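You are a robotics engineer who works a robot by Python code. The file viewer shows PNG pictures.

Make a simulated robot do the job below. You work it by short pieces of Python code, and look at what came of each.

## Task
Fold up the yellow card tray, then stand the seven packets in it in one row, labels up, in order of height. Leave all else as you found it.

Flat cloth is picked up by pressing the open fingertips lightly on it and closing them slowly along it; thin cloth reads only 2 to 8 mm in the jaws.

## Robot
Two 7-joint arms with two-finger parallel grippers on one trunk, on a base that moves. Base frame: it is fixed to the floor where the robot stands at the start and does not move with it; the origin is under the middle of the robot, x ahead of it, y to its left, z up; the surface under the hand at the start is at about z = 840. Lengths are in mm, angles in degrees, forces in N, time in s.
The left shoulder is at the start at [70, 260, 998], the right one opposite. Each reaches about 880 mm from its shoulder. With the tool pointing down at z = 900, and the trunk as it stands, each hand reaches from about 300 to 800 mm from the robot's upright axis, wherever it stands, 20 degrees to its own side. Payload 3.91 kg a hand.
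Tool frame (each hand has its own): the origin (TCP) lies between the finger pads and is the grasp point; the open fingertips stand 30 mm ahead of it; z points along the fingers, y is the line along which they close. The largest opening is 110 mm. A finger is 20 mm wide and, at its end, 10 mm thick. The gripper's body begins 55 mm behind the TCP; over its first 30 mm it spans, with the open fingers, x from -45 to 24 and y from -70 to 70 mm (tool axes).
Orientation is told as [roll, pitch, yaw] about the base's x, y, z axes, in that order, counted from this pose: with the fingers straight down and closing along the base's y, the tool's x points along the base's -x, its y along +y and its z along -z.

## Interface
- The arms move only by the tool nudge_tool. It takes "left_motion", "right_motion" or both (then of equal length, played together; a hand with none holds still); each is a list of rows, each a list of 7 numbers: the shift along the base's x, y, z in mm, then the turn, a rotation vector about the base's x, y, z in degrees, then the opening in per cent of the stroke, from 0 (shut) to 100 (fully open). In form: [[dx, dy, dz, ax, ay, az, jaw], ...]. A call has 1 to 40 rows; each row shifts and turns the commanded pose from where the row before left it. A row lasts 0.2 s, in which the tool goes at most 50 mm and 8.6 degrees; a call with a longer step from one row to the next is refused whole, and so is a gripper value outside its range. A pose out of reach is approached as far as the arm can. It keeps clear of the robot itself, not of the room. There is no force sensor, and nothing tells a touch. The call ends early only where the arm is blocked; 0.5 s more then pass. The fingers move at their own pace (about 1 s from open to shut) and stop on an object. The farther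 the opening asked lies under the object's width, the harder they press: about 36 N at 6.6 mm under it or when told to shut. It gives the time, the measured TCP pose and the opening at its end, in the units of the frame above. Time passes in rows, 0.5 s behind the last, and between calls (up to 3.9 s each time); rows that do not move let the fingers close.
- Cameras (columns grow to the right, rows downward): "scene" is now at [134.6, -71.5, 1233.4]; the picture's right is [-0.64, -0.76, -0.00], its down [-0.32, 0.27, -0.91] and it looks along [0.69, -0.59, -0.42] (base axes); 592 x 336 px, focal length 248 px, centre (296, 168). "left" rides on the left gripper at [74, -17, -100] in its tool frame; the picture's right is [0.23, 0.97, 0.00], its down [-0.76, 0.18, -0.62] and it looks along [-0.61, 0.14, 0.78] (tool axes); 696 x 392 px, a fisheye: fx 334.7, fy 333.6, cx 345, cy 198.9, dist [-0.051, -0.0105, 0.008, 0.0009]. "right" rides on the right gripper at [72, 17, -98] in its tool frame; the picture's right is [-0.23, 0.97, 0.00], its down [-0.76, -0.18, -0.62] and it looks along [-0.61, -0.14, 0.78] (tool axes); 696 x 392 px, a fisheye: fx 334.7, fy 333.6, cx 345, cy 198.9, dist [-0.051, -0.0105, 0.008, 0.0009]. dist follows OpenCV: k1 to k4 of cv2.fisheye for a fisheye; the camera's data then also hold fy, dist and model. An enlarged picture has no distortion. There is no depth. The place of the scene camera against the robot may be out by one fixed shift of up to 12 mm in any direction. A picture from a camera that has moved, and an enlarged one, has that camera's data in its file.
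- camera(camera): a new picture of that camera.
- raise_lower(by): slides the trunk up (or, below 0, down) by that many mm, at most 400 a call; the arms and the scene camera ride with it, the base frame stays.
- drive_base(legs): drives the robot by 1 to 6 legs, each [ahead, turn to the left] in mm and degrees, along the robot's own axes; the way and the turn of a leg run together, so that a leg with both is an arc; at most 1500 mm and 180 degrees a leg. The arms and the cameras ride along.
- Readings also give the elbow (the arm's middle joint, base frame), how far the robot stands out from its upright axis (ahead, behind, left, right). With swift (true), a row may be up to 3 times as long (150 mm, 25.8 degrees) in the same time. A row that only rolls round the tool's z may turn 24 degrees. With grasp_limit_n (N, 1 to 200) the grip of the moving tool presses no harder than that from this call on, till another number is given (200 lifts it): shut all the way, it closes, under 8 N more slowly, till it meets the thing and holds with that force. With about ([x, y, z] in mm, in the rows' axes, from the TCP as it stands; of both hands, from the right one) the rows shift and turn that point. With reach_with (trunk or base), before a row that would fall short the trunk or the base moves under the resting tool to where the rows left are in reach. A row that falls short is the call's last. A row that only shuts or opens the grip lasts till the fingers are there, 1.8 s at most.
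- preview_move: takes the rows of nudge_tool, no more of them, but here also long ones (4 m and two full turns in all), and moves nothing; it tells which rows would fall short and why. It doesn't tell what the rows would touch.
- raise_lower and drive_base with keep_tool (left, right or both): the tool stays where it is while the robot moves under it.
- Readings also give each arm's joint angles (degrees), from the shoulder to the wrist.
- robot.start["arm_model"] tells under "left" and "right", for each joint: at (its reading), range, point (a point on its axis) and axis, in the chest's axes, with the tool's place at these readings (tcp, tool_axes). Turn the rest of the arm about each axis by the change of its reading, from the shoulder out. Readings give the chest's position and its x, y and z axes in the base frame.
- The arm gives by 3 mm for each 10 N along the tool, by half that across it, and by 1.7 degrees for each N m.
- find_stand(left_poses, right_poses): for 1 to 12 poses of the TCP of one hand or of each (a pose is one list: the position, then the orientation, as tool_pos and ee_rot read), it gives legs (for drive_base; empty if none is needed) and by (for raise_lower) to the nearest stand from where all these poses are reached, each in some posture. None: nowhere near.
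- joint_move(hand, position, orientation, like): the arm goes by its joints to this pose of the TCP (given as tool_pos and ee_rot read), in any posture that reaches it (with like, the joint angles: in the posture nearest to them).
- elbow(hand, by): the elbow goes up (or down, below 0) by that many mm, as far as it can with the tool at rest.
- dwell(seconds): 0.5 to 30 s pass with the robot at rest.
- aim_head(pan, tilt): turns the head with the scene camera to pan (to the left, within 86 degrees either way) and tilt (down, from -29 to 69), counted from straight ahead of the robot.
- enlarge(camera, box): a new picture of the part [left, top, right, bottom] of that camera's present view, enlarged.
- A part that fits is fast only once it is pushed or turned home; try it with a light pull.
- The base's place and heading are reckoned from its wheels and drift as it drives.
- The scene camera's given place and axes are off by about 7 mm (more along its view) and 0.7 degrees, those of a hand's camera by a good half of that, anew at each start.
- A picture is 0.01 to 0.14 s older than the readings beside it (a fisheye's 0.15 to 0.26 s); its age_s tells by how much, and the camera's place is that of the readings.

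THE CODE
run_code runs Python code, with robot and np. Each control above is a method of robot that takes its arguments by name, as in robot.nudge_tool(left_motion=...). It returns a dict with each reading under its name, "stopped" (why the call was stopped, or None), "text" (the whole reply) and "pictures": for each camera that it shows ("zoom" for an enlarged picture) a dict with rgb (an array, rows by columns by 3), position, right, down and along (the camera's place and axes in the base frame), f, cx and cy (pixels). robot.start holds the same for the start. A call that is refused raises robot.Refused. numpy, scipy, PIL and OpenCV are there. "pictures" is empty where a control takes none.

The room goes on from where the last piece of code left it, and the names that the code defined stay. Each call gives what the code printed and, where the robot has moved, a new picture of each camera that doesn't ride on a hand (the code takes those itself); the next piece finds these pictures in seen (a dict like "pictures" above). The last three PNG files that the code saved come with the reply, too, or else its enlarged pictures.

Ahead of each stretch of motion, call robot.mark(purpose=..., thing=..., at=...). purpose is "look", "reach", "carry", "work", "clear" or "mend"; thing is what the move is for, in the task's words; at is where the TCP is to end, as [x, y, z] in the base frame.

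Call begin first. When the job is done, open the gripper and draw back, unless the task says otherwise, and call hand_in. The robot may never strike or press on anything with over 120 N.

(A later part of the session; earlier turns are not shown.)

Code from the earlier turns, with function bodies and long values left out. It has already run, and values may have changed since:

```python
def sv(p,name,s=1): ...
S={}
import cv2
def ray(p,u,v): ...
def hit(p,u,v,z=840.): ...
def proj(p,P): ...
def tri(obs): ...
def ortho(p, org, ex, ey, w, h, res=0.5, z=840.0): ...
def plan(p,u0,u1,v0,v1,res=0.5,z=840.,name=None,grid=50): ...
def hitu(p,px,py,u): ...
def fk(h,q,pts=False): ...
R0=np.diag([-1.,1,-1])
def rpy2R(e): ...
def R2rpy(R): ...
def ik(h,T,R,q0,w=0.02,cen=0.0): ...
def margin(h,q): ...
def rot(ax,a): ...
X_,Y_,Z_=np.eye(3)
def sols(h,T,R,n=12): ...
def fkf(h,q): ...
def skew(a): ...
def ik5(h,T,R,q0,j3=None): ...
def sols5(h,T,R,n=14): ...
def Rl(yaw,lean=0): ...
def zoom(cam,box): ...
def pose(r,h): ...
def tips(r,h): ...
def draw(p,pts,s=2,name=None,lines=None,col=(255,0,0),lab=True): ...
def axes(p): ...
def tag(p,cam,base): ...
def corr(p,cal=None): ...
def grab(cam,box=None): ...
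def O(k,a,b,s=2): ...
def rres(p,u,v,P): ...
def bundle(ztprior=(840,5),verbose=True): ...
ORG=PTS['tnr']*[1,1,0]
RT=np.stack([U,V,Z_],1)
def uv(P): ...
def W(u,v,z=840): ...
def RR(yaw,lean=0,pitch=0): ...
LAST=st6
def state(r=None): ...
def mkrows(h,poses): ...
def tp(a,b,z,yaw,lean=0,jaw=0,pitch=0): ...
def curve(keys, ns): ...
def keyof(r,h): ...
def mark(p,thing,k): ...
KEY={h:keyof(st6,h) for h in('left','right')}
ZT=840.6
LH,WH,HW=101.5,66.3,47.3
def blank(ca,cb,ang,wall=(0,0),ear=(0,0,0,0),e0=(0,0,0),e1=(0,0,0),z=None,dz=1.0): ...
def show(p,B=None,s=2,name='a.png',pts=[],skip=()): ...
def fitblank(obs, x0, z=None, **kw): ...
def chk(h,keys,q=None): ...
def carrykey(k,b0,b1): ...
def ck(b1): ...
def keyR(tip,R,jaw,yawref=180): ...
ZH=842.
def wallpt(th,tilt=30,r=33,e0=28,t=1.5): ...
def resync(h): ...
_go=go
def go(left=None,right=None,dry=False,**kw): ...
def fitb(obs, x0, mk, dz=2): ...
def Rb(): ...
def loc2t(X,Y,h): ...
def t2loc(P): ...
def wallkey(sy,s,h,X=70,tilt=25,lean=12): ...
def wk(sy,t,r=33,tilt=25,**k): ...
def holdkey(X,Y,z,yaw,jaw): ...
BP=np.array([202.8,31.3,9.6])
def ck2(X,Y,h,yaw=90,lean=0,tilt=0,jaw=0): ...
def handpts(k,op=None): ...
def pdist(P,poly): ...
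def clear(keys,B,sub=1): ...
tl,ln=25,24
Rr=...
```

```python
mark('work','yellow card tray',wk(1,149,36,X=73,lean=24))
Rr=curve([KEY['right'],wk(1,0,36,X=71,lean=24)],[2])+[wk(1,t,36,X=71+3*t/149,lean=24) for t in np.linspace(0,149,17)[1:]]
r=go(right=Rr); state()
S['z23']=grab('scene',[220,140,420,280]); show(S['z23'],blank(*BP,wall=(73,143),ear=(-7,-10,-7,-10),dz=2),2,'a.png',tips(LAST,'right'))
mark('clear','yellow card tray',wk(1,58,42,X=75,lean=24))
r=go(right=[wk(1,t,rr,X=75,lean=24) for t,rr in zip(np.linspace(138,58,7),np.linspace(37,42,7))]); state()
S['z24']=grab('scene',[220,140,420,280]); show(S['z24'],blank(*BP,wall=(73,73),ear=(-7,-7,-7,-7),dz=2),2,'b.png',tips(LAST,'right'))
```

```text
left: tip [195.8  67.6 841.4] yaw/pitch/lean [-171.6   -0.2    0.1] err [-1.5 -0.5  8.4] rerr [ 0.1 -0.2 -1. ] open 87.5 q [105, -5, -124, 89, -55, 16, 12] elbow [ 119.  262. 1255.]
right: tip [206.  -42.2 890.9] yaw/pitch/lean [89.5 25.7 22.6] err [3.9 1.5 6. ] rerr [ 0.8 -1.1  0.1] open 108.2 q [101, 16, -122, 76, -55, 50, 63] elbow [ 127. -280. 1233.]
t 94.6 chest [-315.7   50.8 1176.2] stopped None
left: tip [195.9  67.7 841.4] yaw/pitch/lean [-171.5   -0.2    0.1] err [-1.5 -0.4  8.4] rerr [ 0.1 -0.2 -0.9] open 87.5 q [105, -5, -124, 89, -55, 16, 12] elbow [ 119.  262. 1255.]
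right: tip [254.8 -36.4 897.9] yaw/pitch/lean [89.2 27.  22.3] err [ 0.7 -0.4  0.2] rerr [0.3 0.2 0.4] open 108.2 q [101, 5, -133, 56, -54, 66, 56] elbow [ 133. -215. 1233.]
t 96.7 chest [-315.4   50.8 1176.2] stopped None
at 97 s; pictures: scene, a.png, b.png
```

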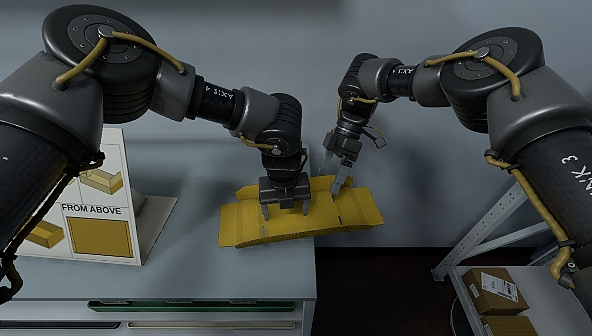

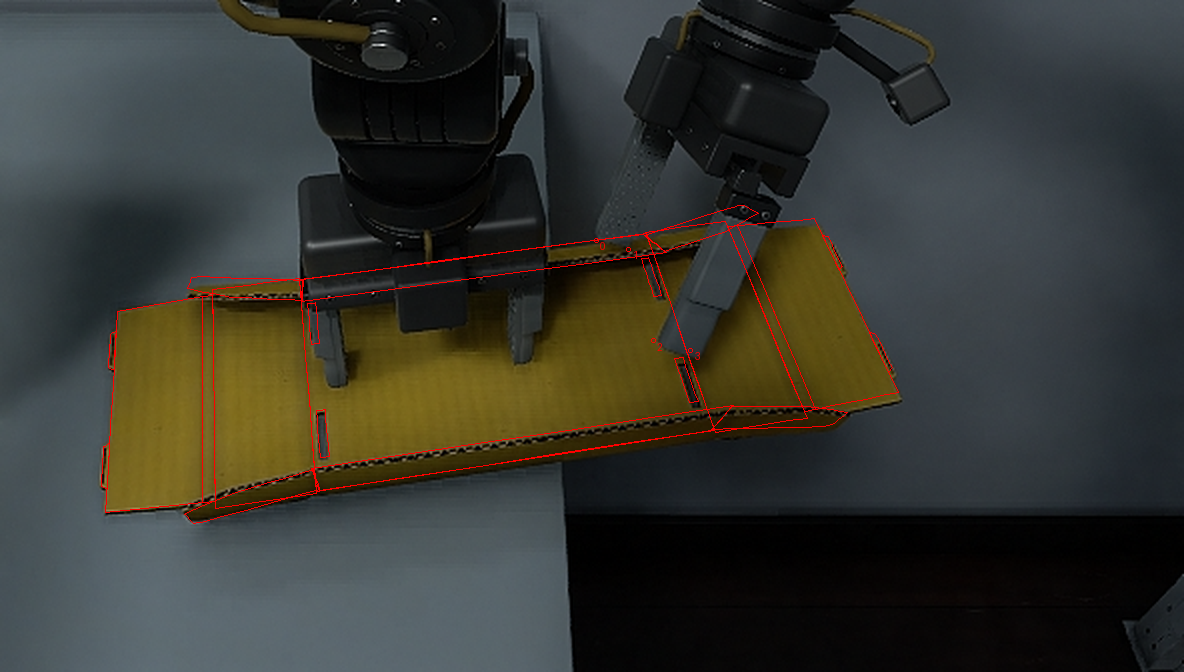

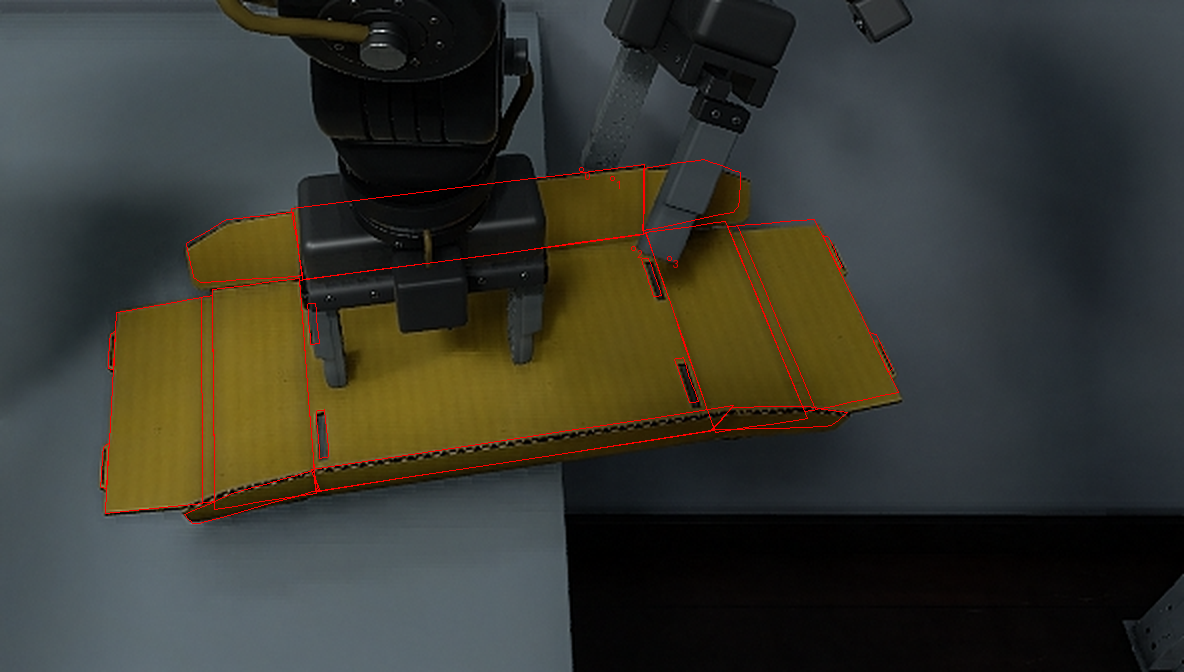

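```python
BP=np.array([202.0,31.0,8.8])
def earpt(sx,sy,ph,wa=73,r=42,hh=17):
    w=np.radians(wa); p=np.radians(ph)
    d=np.array([0,sy*np.cos(w),np.sin(w)]); n=np.array([0,-sy*np.sin(w),np.cos(w)]); Xh=np.array([sx,0,0.])
    g=Xh*np.cos(p)+n*np.sin(p); m=Xh*np.sin(p)-n*np.cos(p)
    return np.array([sx*99.5,sy*WH,0])+g*r+d*hh+m*(1.5+10*(abs(np.cos(p))+abs(np.sin(p))))
def ek(sy,ph,**k): return ck2(*earpt(1,sy,ph,**k),90,18,0,0)
for ph in(-30,0,45,90,145,165): print(ph,earpt(1,1,ph))
print(t2loc(KEY['right'][:3]))
mark('reach','yellow card tray',ek(1,-30))
Rr=curve([KEY['right'],ck2(85,48,92,90,22,20,100),ck2(120,85,88,90,20,8,30),ck2(132,112,55,90,18,0,0),ck2(132,110,16,90,18,0,0)],[3,5,3,3])
clear(Rr,blank(*BP,wall=(73,73),ear=(-7,-7,-7,-7)))
arc=[ek(1,p) for p in np.linspace(-10,145,13)]
go(right=Rr+arc+[ek(1,165)],dry=True)
r=go(right=Rr)
mark('work','yellow card tray',ek(1,145))
r=go(right=arc); state()
S['z25']=grab('scene',[250,150,400,260]); show(S['z25'],blank(*BP,wall=(73,73),ear=(-7,145,-7,-7),dz=2),2,'b.png',tips(LAST,'right'))
S['r25']=grab('right',[150,0,550,300]); show(S['r25'],blank(*BP,wall=(73,73),ear=(-7,145,-7,-7),dz=2),1.5,'a.png',tips(LAST,'right'))
```

```text
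-30 [128.3 103.9   6.3]
0 [141.5  82.3  12.9]
45 [140.3  53.4  21.7]
90 [111.   31.1  28.5]
145 [73.9 36.1 27. ]
165 [62.5 48.2 23.3]
[74.3 41.4 55.5]
wall1:11 wall1:23 wall1:31 wall1:35 wall1:38 ear1:43 ear1:45 ear1:46 ear1:39 ear1:29 ear1:23 ear1:19 ear1:18 ear1:14
right rows 28 max step 21.3 max turn 3.4
every row is in reach
STOPPED time_s: 100.1
left_tool_pos: [537.2, -729.6, 873.3]
left_ee_rot: [-0.1, 0.2, 170.0]
left_opening: 87.6
left_joint angles: [105.2, -4.6, -124.0, 88.9, -55.0, 15.7, 11.5]
left_elbow: [527.0, -520.2, 1256.5]
right_tool_pos: [622.2, -925.3, 904.2]
right_ee_rot: [-0.2, -18.5, 80.6]
right_opening: 42.0
right_joint angles: [101.8, 14.6, -126.6, 64.6, -47.5, 36.7, 52.1]
right_elbow: [363.0, -1028.7, 1233.5]
right joints allow a turn about the tool's z of: [140.0, -240.0]
trunk travel left (down, up): [-686.0, 254.0]
robot x, y, heading: [45.3, -582.7, -17.6]
stands out: [714.0, 284.0, 323.0, 415.0]
chest position: [48.6, -582.5, 1176.0]
chest axes: [[0.953, -0.303, 0.0001], [0.303, 0.953, -0.0002], [-0.0001, 0.0002, 1.0]]
head pan, tilt: [0.0, 45.0]
stopped in row 14 (left hand): the arm was blocked; the commanded pose is now the measured one
left: tip [197.7  66.  843.2] yaw/pitch/lean [-171.4   -0.2   -0.1] err [ 0.3 -2.  10.2] rerr [-0.1 -0.2 -0.8] open 87.6 q [105, -4, -124, 89, -55, 16, 12] elbow [ 122.  261. 1256.]
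right: tip [254.9 -37.1 887.8] yaw/pitch/lean [98.5  2.7 18. ] err [ 5.9 -0.7 18.8] rerr [ 0.2 -0.1  0.1] open 0.0 q [105, 19, -119, 89, -49, 22, 67] elbow [ 120. -304. 1250.]
t 103.9 chest [-314.2   51.  1175. ] stopped None
at 104 s; pictures: scene, b.png, a.png
```

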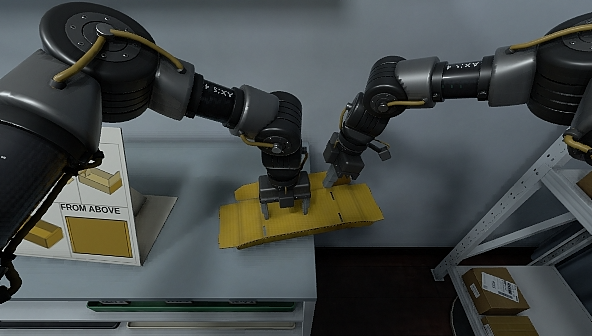

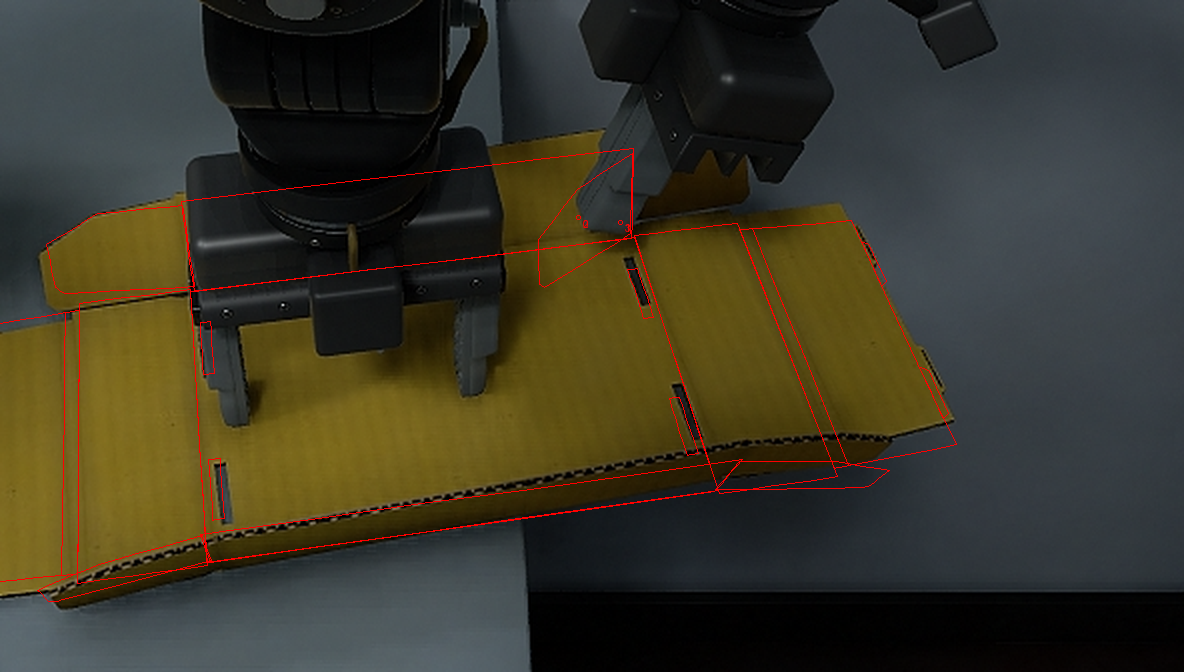

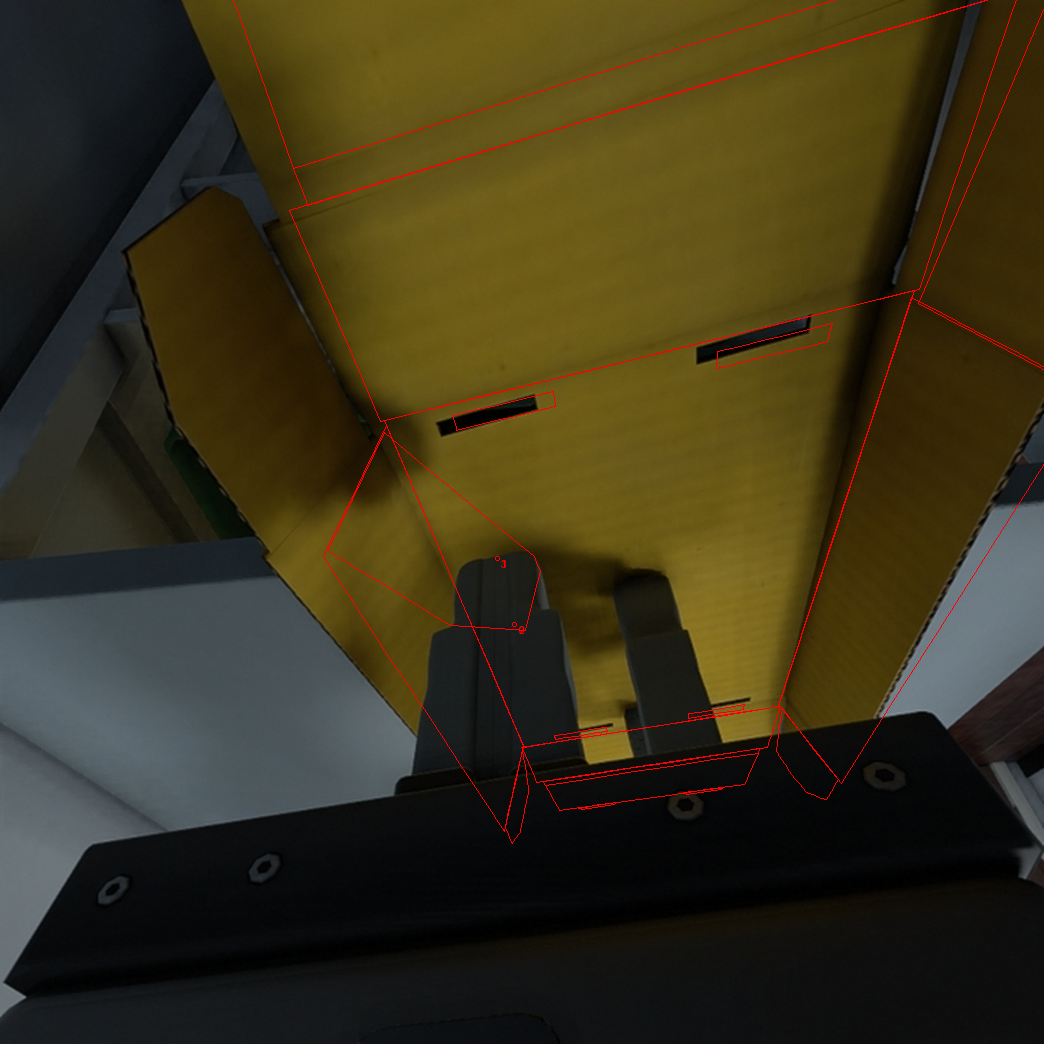

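```python
resync('right'); resync('left'); KEY['left'][5]=80; KEY['right'][5]=0; print(KEY)
def go(left=None,right=None,dry=False,**kw):
    if dry: return _go(left,right,dry=True)
    P={h:[tp(*k) for k in ks] for h,ks in(('left',left),('right',right)) if ks is not None}
    n=max(len(p) for p in P.values())
    for h in P: P[h]+= [P[h][-1]]*(n-len(P[h]))
    rows={h:mkrows(h,P[h]) for h in P}
    for h in rows:
        for x in rows[h]: x[6]=float(np.clip(x[6],0,100))
    t=robot.preview_move(**{h+'_motion':rows[h][:40] for h in rows})['text']
    if 'every row is in reach' not in t: raise RuntimeError(t)
    r=_go(left,right,**kw)
    if r['stopped'] or 'short' in r['text']:
        state(); print(r['text'][-400:])
        for h in (('left','right') if r['stopped'] else P): j=KEY[h][5]; resync(h); KEY[h][5]=j
        raise RuntimeError('stopped or short; resynced')
    return r
z=S['z25']; p=S['r25']
ob=[(z,953/2,419/2,'end02',3),(z,841/2,204/2,'end02',2),(z,181/2,193/2,'wall1',3),(z,204/2,541/2,'wall0',3),(z,216/2,464/2,'slot-1-1',1),(z,699/2,438/2,'slot1-1',2),(p,268/1.5,557/1.5,'wall1',2),(p,126/1.5,251/1.5,'ear1',3),(p,436/1.5,423/1.5,'slot11',2),(p,812/1.5,331/1.5,'slot1-1',3)]
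x=fitb(ob,[*BP,73,62,0,0],lambda y:dict(wall=(y[0],y[1]),ear=(-7,y[2],-7,-7),e0=(y[3],0,0)))
S['z26']=grab('scene',[200,150,400,270]); show(S['z26'],blank(*x[:3],wall=x[3:5],ear=(-7,x[5],-7,-7),e0=(x[6],0,0),dz=2),2,'b.png',tips(LAST,'right'))
S['l26']=grab('left'); show(S['l26'],None,2,'a.png')
```

```text
{'left': array([197.7,  66. , 843.2, 188.6,  -0.1,  80. ,  -0.2]), 'right': array([254.9, -37.1, 887.8,  98.5,  18. ,   0. ,   2.7])}
blank [204.   30.5  10.8  71.6  58.4  -2.2   1.5] max res 2.5
at 104 s; pictures: b.png, a.png
```

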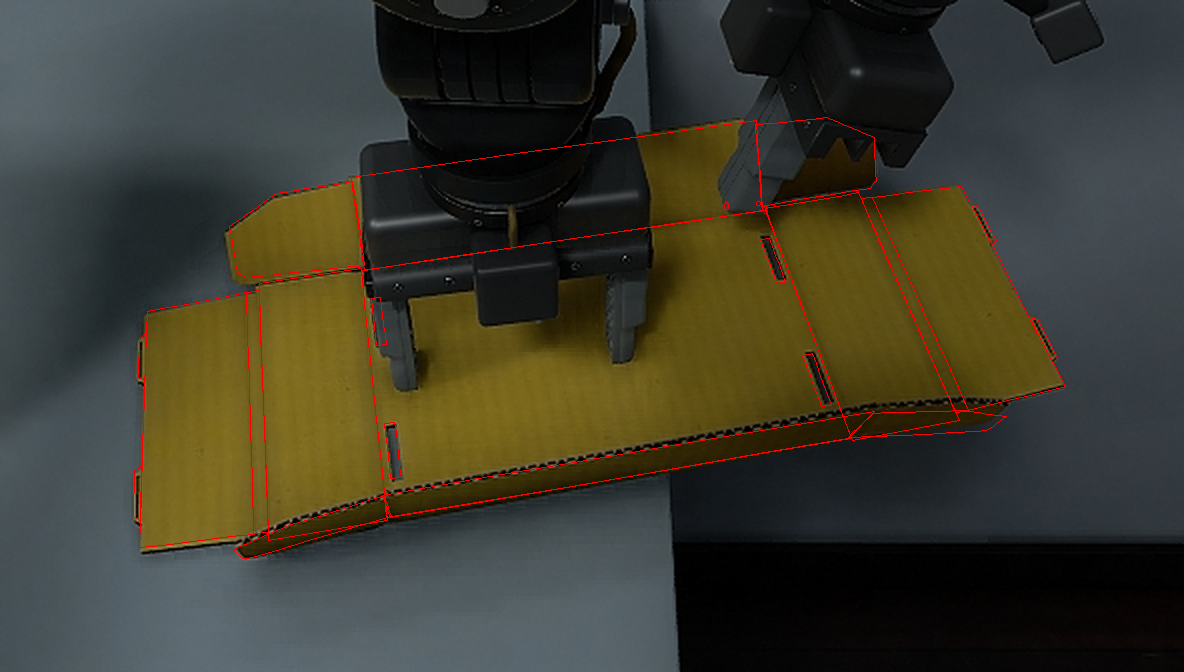

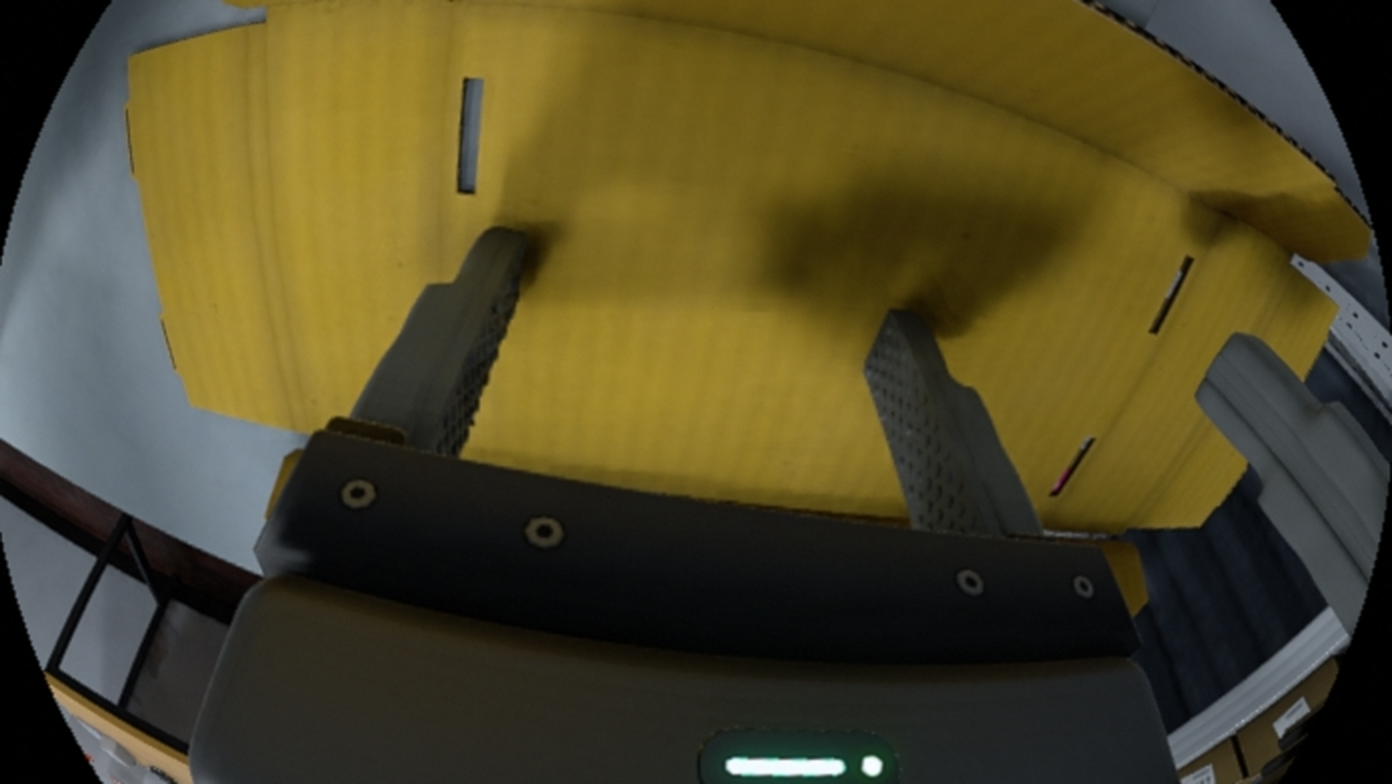

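```python
BP=x[:3].copy()
def wc(sy,t,r=35,X=75,tilt=15,lean=20,off=0):
    a=np.radians(t); s,h=np.array([np.cos(a),np.sin(a)])*r+np.array([np.sin(a),-np.cos(a)])*(1.5+off)
    R=Rb()@rot(Y_,sy*tilt)@rot(X_,lean)@rot(Z_,90)@R0
    return keyR(loc2t(X,sy*(WH+s),ZH*0+h)+R[:,1]*10*sy,R,0,90)
print(t2loc(KEY['right'][:3]))
mark('mend','yellow card tray',wc(1,149))
kl=KEY['left'].copy(); kl[2]=833.5; kl[4]=kl[6]=0
Rr=curve([KEY['right'],ck2(78,65,62,90,19,5,0),ck2(78,106,57,90,20,12,0),wc(1,48,39,off=3)],[3,3,3])
clear(Rr,blank(*BP,wall=(72,58),ear=(-7,-2,-7,-7)))
r=go(left=curve([KEY['left'],kl],[3]),right=Rr,grasp_limit_n=200); state()
r=go(right=[wc(1,t,rr) for t,rr in zip(np.linspace(58,149,10),np.linspace(37,35,10))]); state()
S['z27']=grab('scene',[200,150,400,270]); show(S['z27'],blank(*BP,wall=(72,143),ear=(-7,-10,-7,-10),dz=2),2,'a.png',tips(LAST,'right'))
r=go(right=[wc(1,t,rr) for t,rr in zip(np.linspace(138,55,7),np.linspace(36,40,7))]); state()
S['z28']=grab('scene',[200,150,400,270]); show(S['z28'],blank(*BP,wall=(72,73),ear=(-7,-7,-7,-7),dz=2),2,'b.png',tips(LAST,'right'))
```

```text
[75.9 37.4 45.8]
wall1:37 wall1:32 wall1:25 wall1:17 wall1:18 wall1:17 wall1:11 wall1:3 wall1:0
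left: tip [197.4  66.  842.9] yaw/pitch/lean [-171.6   -0.3    0. ] err [-0.4  0.   9.4] rerr [ 0.  -0.3 -0.2] open 87.6 q [105, -5, -124, 88, -55, 16, 11] elbow [ 122.  262. 1256.]
right: tip [309.7 -29.4 884.1] yaw/pitch/lean [95.5 16.4 18.2] err [ 6.5 -2.6 13.6] rerr [ 0.5 -1.2 -0.2] open 0.0 q [100, 0, -134, 47, -54, 60, 51] elbow [ 136. -183. 1214.]
t 106.1 chest [-315.8   51.3 1174.6] stopped None
left: tip [198.   67.1 841.8] yaw/pitch/lean [-171.7   -0.1    0. ] err [0.3 1.1 8.3] rerr [ 0.  -0.1 -0.3] open 87.6 q [105, -5, -124, 88, -55, 16, 11] elbow [ 122.  262. 1256.]
right: tip [247.3 -38.8 872.2] yaw/pitch/lean [95.4 17.1 18.1] err [ 2.1 -0.9  8.4] rerr [ 0.4 -0.5 -0.1] open 0.0 q [100, 13, -121, 72, -57, 42, 57] elbow [ 134. -260. 1226.]
t 108.6 chest [-315.6   51.  1174.1] stopped None
left: tip [198.   67.1 841.9] yaw/pitch/lean [-171.7   -0.4    0.3] err [0.1 1.  8.4] rerr [ 0.3 -0.4 -0.3] open 87.6 q [105, -5, -124, 88, -55, 16, 11] elbow [ 122.  262. 1256.]
right: tip [299.4 -28.7 886.9] yaw/pitch/lean [95.4 17.3 18.4] err [ 1.8 -0.9 10.4] rerr [ 0.6 -0.3 -0. ] open 0.0 q [100, 2, -132, 49, -56, 58, 50] elbow [ 135. -191. 1220.]
t 111.3 chest [-316.5   51.2 1175.2] stopped None
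at 111 s; pictures: scene, a.png, b.png
```

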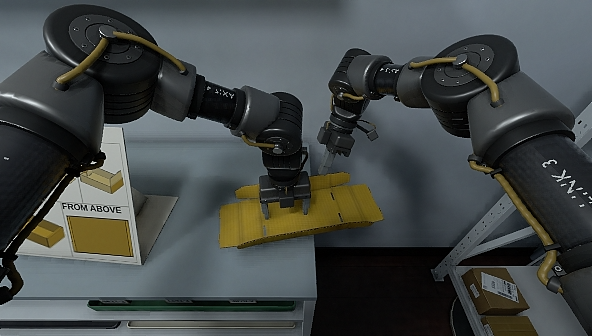

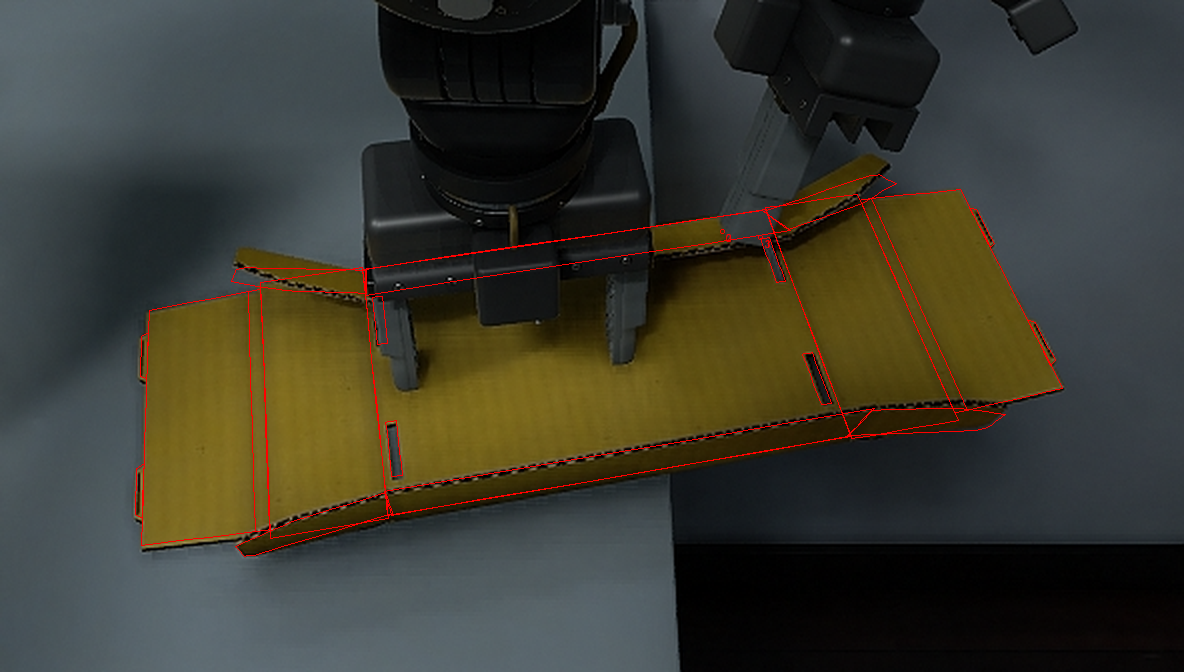

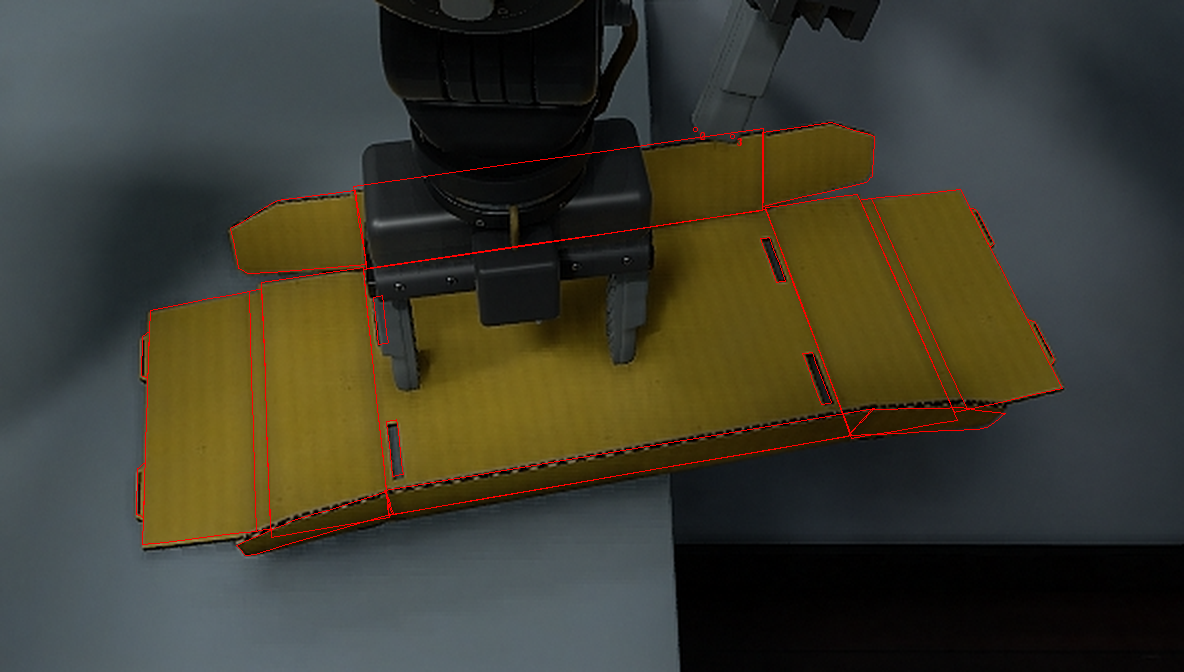

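```python
def clear(keys,B,need=None,op=None):
    out=[];m=1e9
    for k in keys:
        P=handpts(k,op); D={n:pdist(P,v) for n,v in B.items() if not n.startswith(('slot','tab'))}
        Q=(P-ORG)@RT; D['table']=np.sqrt(np.minimum(Q[:,1],0)**2+np.maximum(Q[:,2]-ZT,0)**2).min()
        n=min(D,key=D.get); out.append(f'{n}:{D[n]:.0f}'); m=min(m,D[n])
    print(' '.join(out))
    if need is not None and m<need: raise RuntimeError('clearance')
l=t2loc(KEY['right'][:3]); print(l, t2loc(keyof(LAST,'right')[:3]))
mark('reach','yellow card tray',ck2(132,113,16,90,18,0,0))
Rr=curve([KEY['right'],ck2(l[0]+3,l[1]+3,62,90,20,13,0),ck2(128,116,52,90,18,3,0),ck2(132,113,16,90,18,0,0)],[3,4,3])
clear(Rr[2:],blank(*BP,wall=(72,74),ear=(-7,-10,-7,-10)),5)
r=go(right=Rr); state()
S['z29']=grab('scene',[200,150,400,270]); show(S['z29'],blank(*BP,wall=(72,74),ear=(-7,-10,-7,-10),dz=2),2,'b.png',tips(LAST,'right'))
```

```text
[75.  80.8 34.5] [75.9 82.7 44.9]
wall1:14 wall1:15 ear1:19 ear1:23 ear1:24 ear1:21 ear1:20 ear1:16
left: tip [198.1  67.  841.9] yaw/pitch/lean [-171.7   -0.2   -0.1] err [0.3 1.  8.4] rerr [-0.1 -0.2 -0.3] open 87.6 q [105, -5, -124, 88, -55, 16, 11] elbow [ 119.  261. 1259.]
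right: tip [338.9 -79.  860. ] yaw/pitch/lean [100.3   3.3  17.8] err [-0.8 -1.   2. ] rerr [0.1 0.  0.1] open 0.0 q [99, 13, -126, 61, -48, 37, 49] elbow [ 132. -262. 1222.]
t 114.0 chest [-315.2   50.6 1177.1] stopped None
at 114 s; pictures: scene, b.png
```

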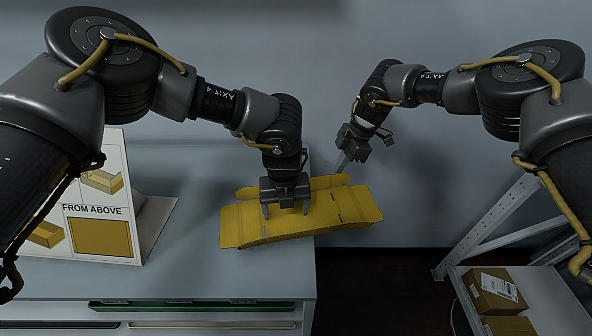

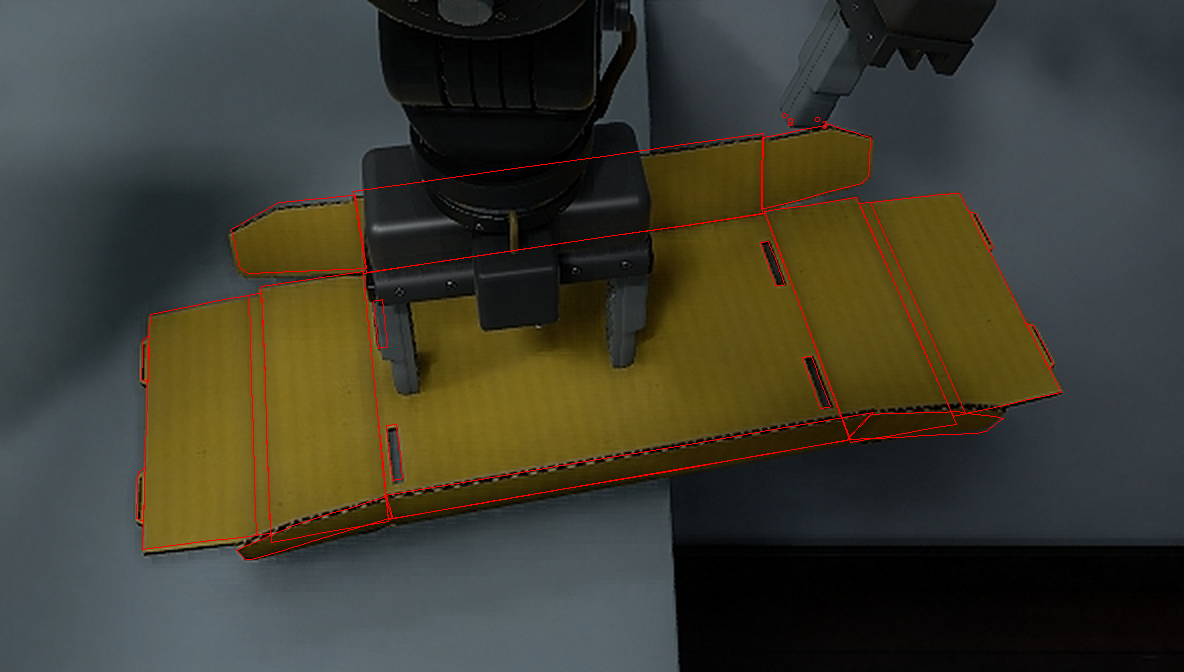

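```python
def ek(sy,ph,wa=74,r=44,hh=12): return ck2(*earpt(1,sy,ph,wa,r,hh),90,18,0,0)
mark('work','yellow card tray',ek(1,148))
arc=curve([KEY['right'],ek(1,-10,hh=16)],[2])+[ek(1,p,hh=max(12,16-(p+10)/12)) for p in np.linspace(-10,148,13)[1:]]
r=go(right=arc); state()
S['z30']=grab('scene',[250,150,400,260]); show(S['z30'],blank(*BP,wall=(72,74),ear=(-7,148,-7,-7),dz=2),2,'b.png',tips(LAST,'right'))
S['r30']=grab('right',[150,0,550,300]); show(S['r30'],blank(*BP,wall=(72,74),ear=(-7,148,-7,-7),dz=2),1.5,'a.png',tips(LAST,'right'))
```

```text
left: tip [198.1  66.9 841.9] yaw/pitch/lean [-171.6   -0.2   -0.1] err [0.3 0.9 8.4] rerr [-0.1 -0.2 -0.2] open 87.6 q [105, -5, -124, 88, -55, 16, 11] elbow [ 121.  261. 1255.]
right: tip [250.6 -32.4 863.7] yaw/pitch/lean [100.3   3.2  17.8] err [-0.7 -0.4  0.1] rerr [ 0.1 -0.1  0. ] open 0.0 q [101, 19, -118, 88, -49, 20, 64] elbow [ 123. -300. 1229.]
t 118.1 chest [-315.7   51.7 1176.4] stopped None
at 118 s; pictures: scene, b.png, a.png
```

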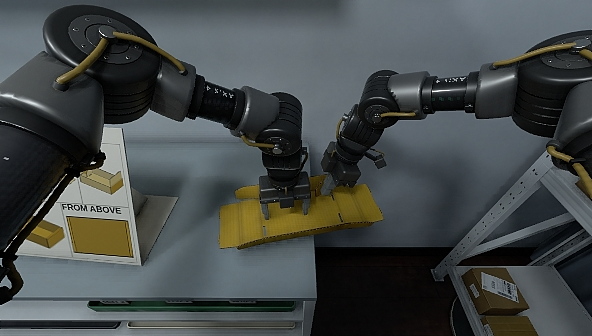

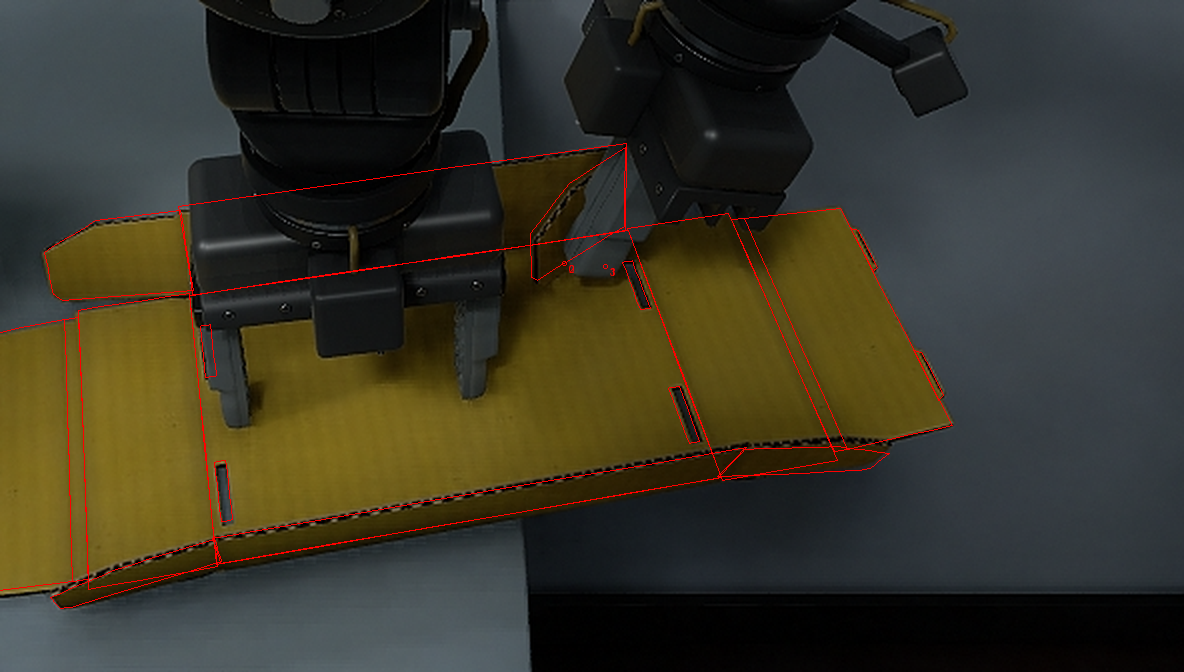

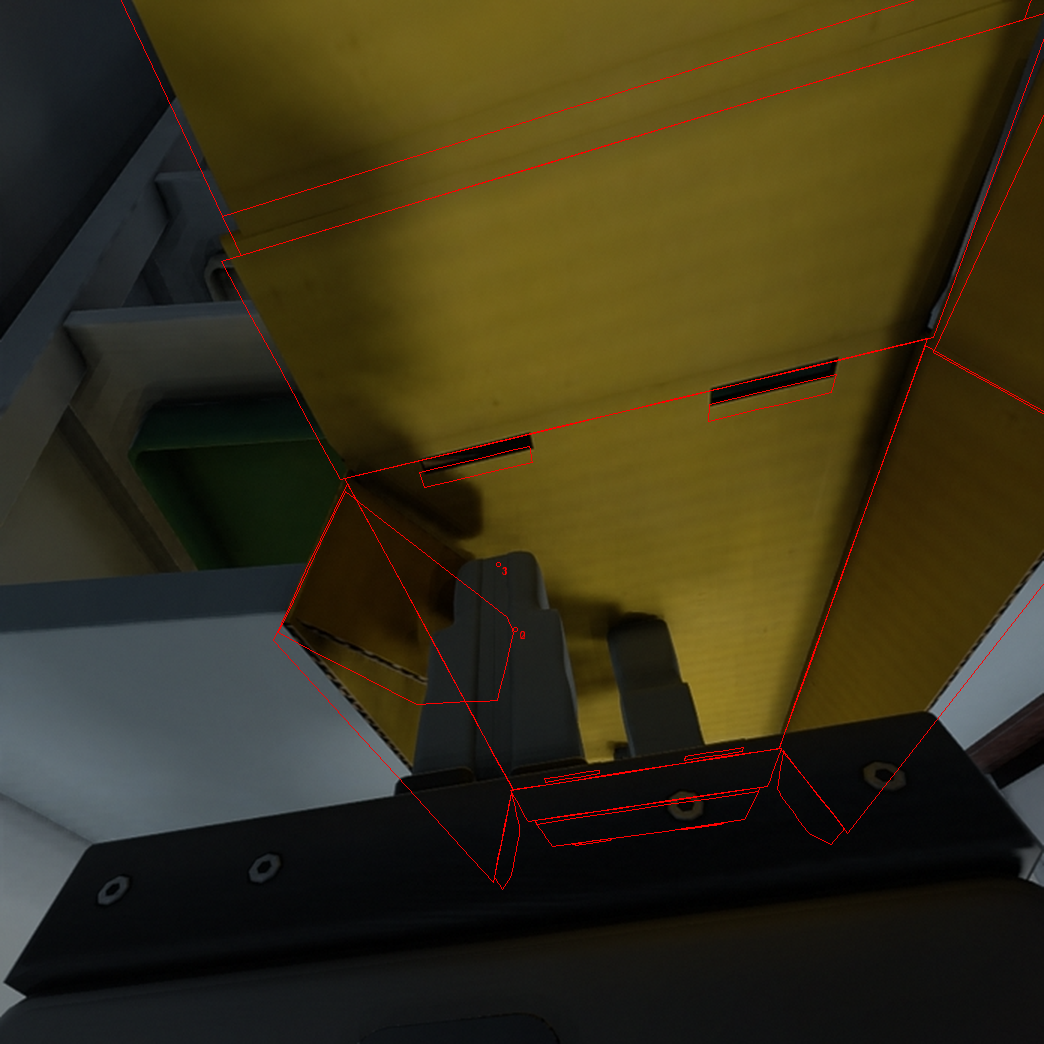

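```python
mark('work','yellow card tray',ek(1,173))
r=go(right=[ek(1,p) for p in (157,166,173)]); state()
S['z31']=grab('scene',[290,160,370,215]); show(S['z31'],blank(*BP,wall=(72,74),ear=(-7,170,-7,-7),dz=2),2,'a.png',tips(LAST,'right'))
mark('clear','yellow card tray',ck2(150,15,20,90,18))
r=go(right=[ek(1,p) for p in np.linspace(158,75,6)]+curve([ek(1,75),ck2(150,15,20,90,18)],[2])); state()
S['z32']=grab('scene',[250,150,400,260]); show(S['z32'],blank(*BP,wall=(72,74),ear=(-7,85,-7,-7),dz=2),2,'b.png',tips(LAST,'right'))
S['l32']=grab('left',[420,0,696,280]); show(S['l32'],blank(*BP,wall=(72,74),ear=(-7,85,-7,-7),dz=2),1.5,'c.png',tips(LAST,'right'))
```

```text
left: tip [198.2  66.8 841.9] yaw/pitch/lean [-171.5   -0.1    0. ] err [0.5 0.9 8.4] rerr [ 0.  -0.1 -0.1] open 87.6 q [105, -5, -124, 88, -55, 16, 11] elbow [ 121.  261. 1255.]
right: tip [266.6 -16.9 859.1] yaw/pitch/lean [100.3   3.3  17.8] err [ 0.4 -0.8  0.6] rerr [0.1 0.  0.1] open 0.0 q [100, 15, -118, 82, -50, 22, 62] elbow [ 129. -276. 1223.]
t 119.2 chest [-315.5   51.8 1176.4] stopped None
left: tip [198.2  66.8 841.9] yaw/pitch/lean [-171.5   -0.1    0. ] err [0.5 0.9 8.4] rerr [ 0.  -0.1 -0.1] open 87.6 q [105, -5, -124, 88, -55, 16, 11] elbow [ 120.  262. 1257.]
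right: tip [ 248.2 -116.3  862.2] yaw/pitch/lean [100.2   3.3  18. ] err [ 1.4 -2.4  0.2] rerr [ 0.3 -0.  -0.1] open 0.0 q [103, 28, -122, 92, -48, 22, 57] elbow [ 103. -360. 1236.]
t 121.2 chest [-316.1   51.  1175. ] stopped None
at 121 s; pictures: scene, a.png, b.png, c.png
```

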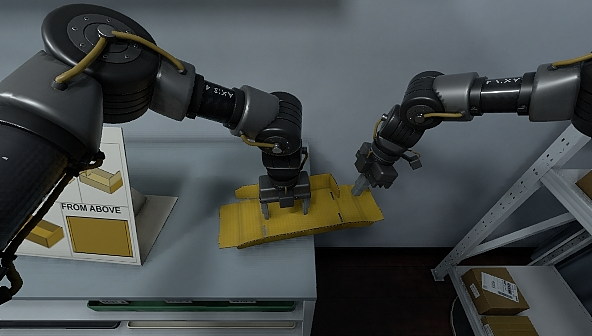

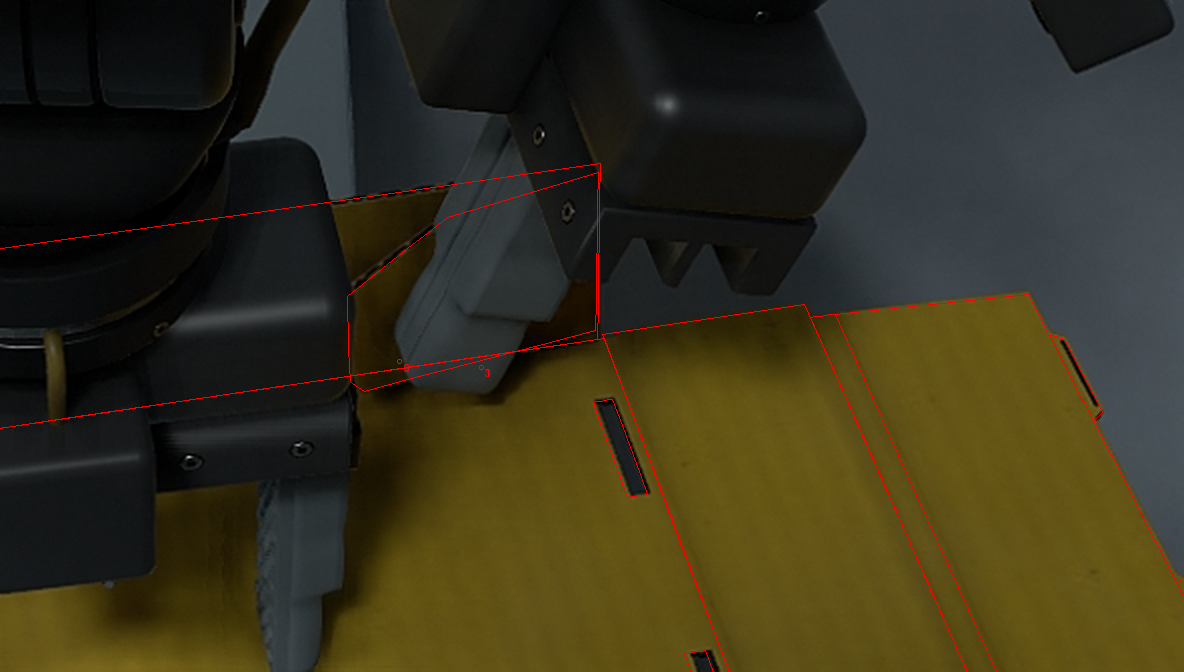

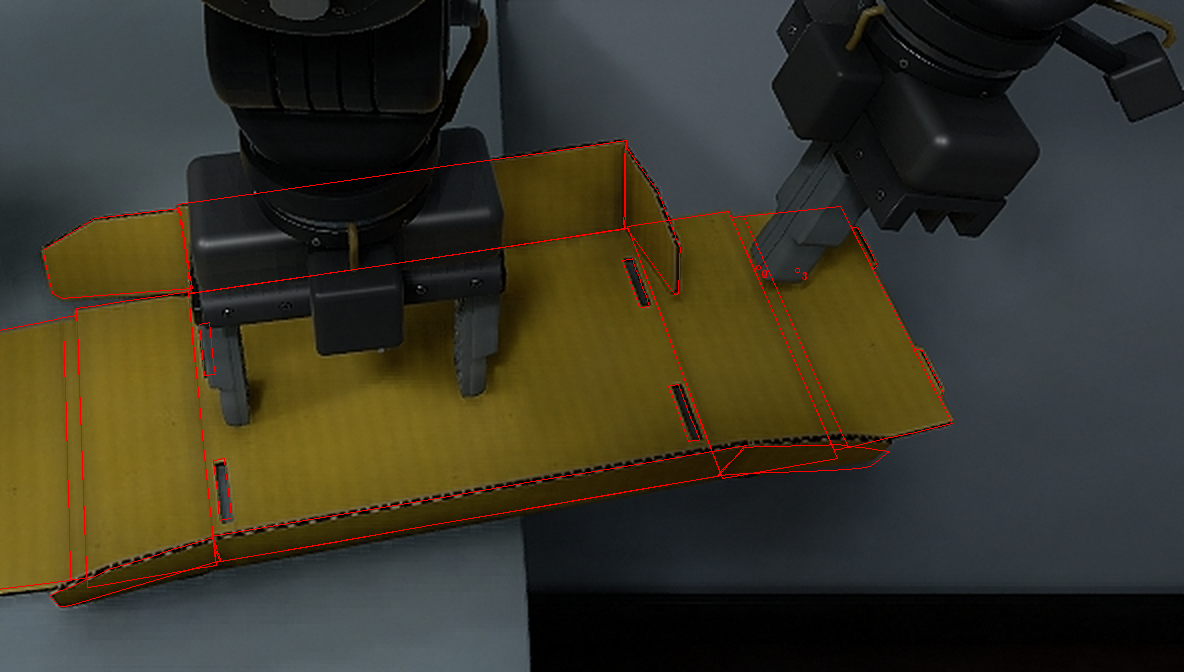

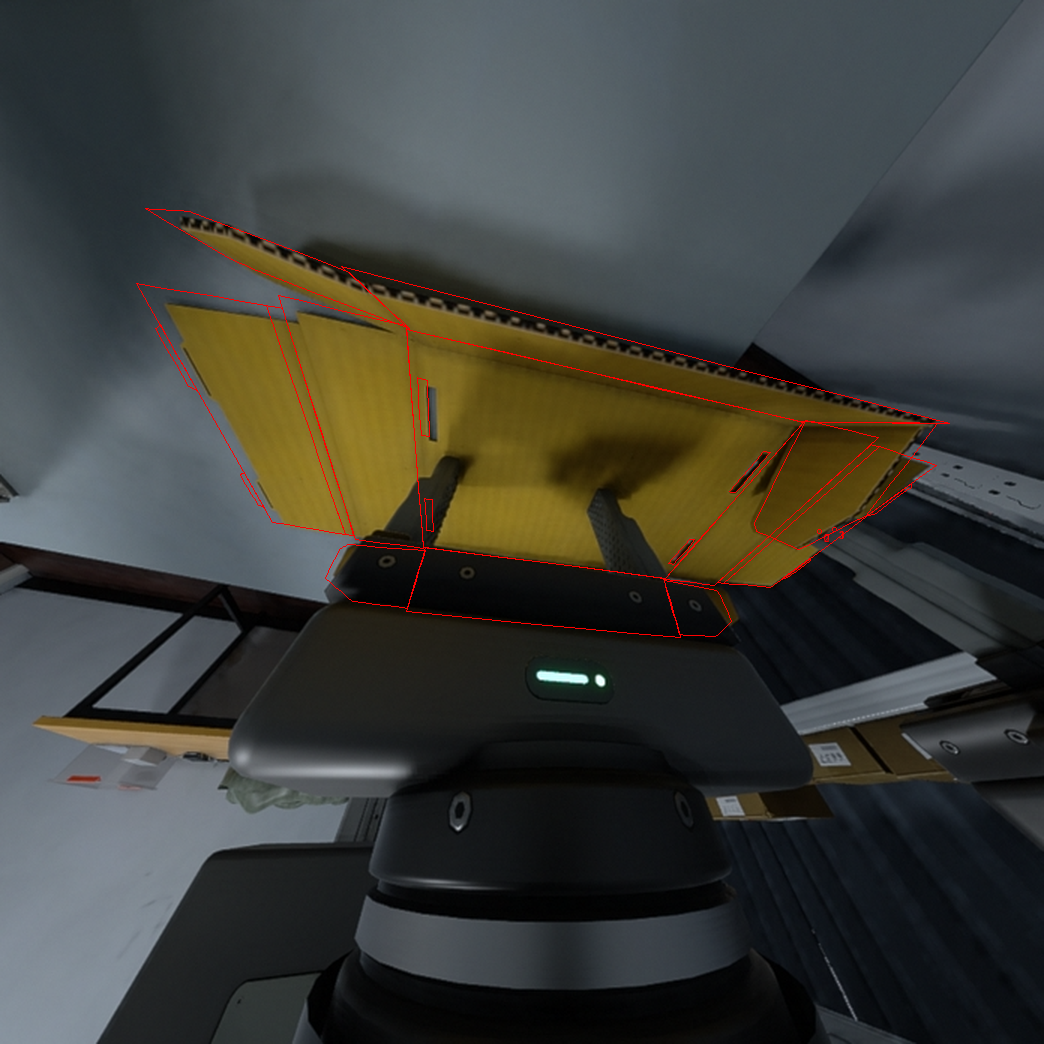

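```python
mark('reach','yellow card tray',ck2(140,-112,16,90,18,0,0))
Rr=curve([KEY['right'],ck2(184,-55,20,90,18),ck2(178,-108,18,90,18),ck2(142,-112,15,90,18)],[4,3,3])
clear(Rr,blank(*BP,wall=(72,74),ear=(-7,85,-7,-7)),6)
arc=curve([Rr[-1],ek(-1,-10,72,hh=16)],[2])+[ek(-1,p,72,hh=max(12,16-(p+10)/12)) for p in np.linspace(-10,174,16)[1:]]
go(right=Rr+arc,dry=True)
r=go(right=Rr)
mark('work','yellow card tray',arc[-1])
r=go(right=arc); state()
S['z33']=grab('scene',[270,170,390,250]); show(S['z33'],blank(*BP,wall=(72,74),ear=(170,85,-7,-7),dz=2),2,'a.png',tips(LAST,'right'))
mark('clear','yellow card tray',ck2(150,-20,22,90,18))
r=go(right=[ek(-1,p,72) for p in np.linspace(158,75,6)]+curve([ek(-1,75,72),ck2(150,-20,22,90,18)],[2])); state()
S['z34']=grab('scene',[250,150,400,260]); show(S['z34'],blank(*BP,wall=(72,74),ear=(85,85,-7,-7),dz=2),2,'b.png',tips(LAST,'right'))
S['r34']=grab('right',[150,0,550,300]); show(S['r34'],None,1.5,'c.png')
```

```text
end02:17 end02:17 end02:17 end02:17 ear0:13 ear0:11 ear0:18 ear0:20 ear0:21 ear0:16
right rows 27 max step 22.2 max turn 0.0
every row is in reach
left: tip [198.4  66.7 841.9] yaw/pitch/lean [-171.4   -0.1    0. ] err [0.6 0.7 8.4] rerr [ 0.  -0.1  0. ] open 87.6 q [105, -5, -124, 88, -55, 16, 11] elbow [ 122.  259. 1256.]
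right: tip [162.7 -38.5 858.7] yaw/pitch/lean [100.2   3.   18. ] err [ 0.8 -3.  -0. ] rerr [ 0.2 -0.2 -0.1] open 0.0 q [101, 25, -117, 110, -48, 8, 75] elbow [ 111. -335. 1233.]
t 127.4 chest [-315.7   50.3 1176.7] stopped None
left: tip [198.4  66.7 841.9] yaw/pitch/lean [-171.4   -0.1    0. ] err [0.6 0.7 8.4] rerr [ 0.  -0.1  0. ] open 87.6 q [105, -5, -124, 88, -55, 16, 11] elbow [ 118.  260. 1255.]
right: tip [ 213.5 -122.1  864.2] yaw/pitch/lean [100.2   3.   18. ] err [ 0.9 -1.6  0.2] rerr [ 0.2 -0.2 -0.1] open 0.0 q [105, 32, -123, 101, -48, 17, 61] elbow [  88. -381. 1245.]
t 129.6 chest [-316.    51.3 1173.9] stopped None
at 130 s; pictures: scene, a.png, b.png, c.png
```

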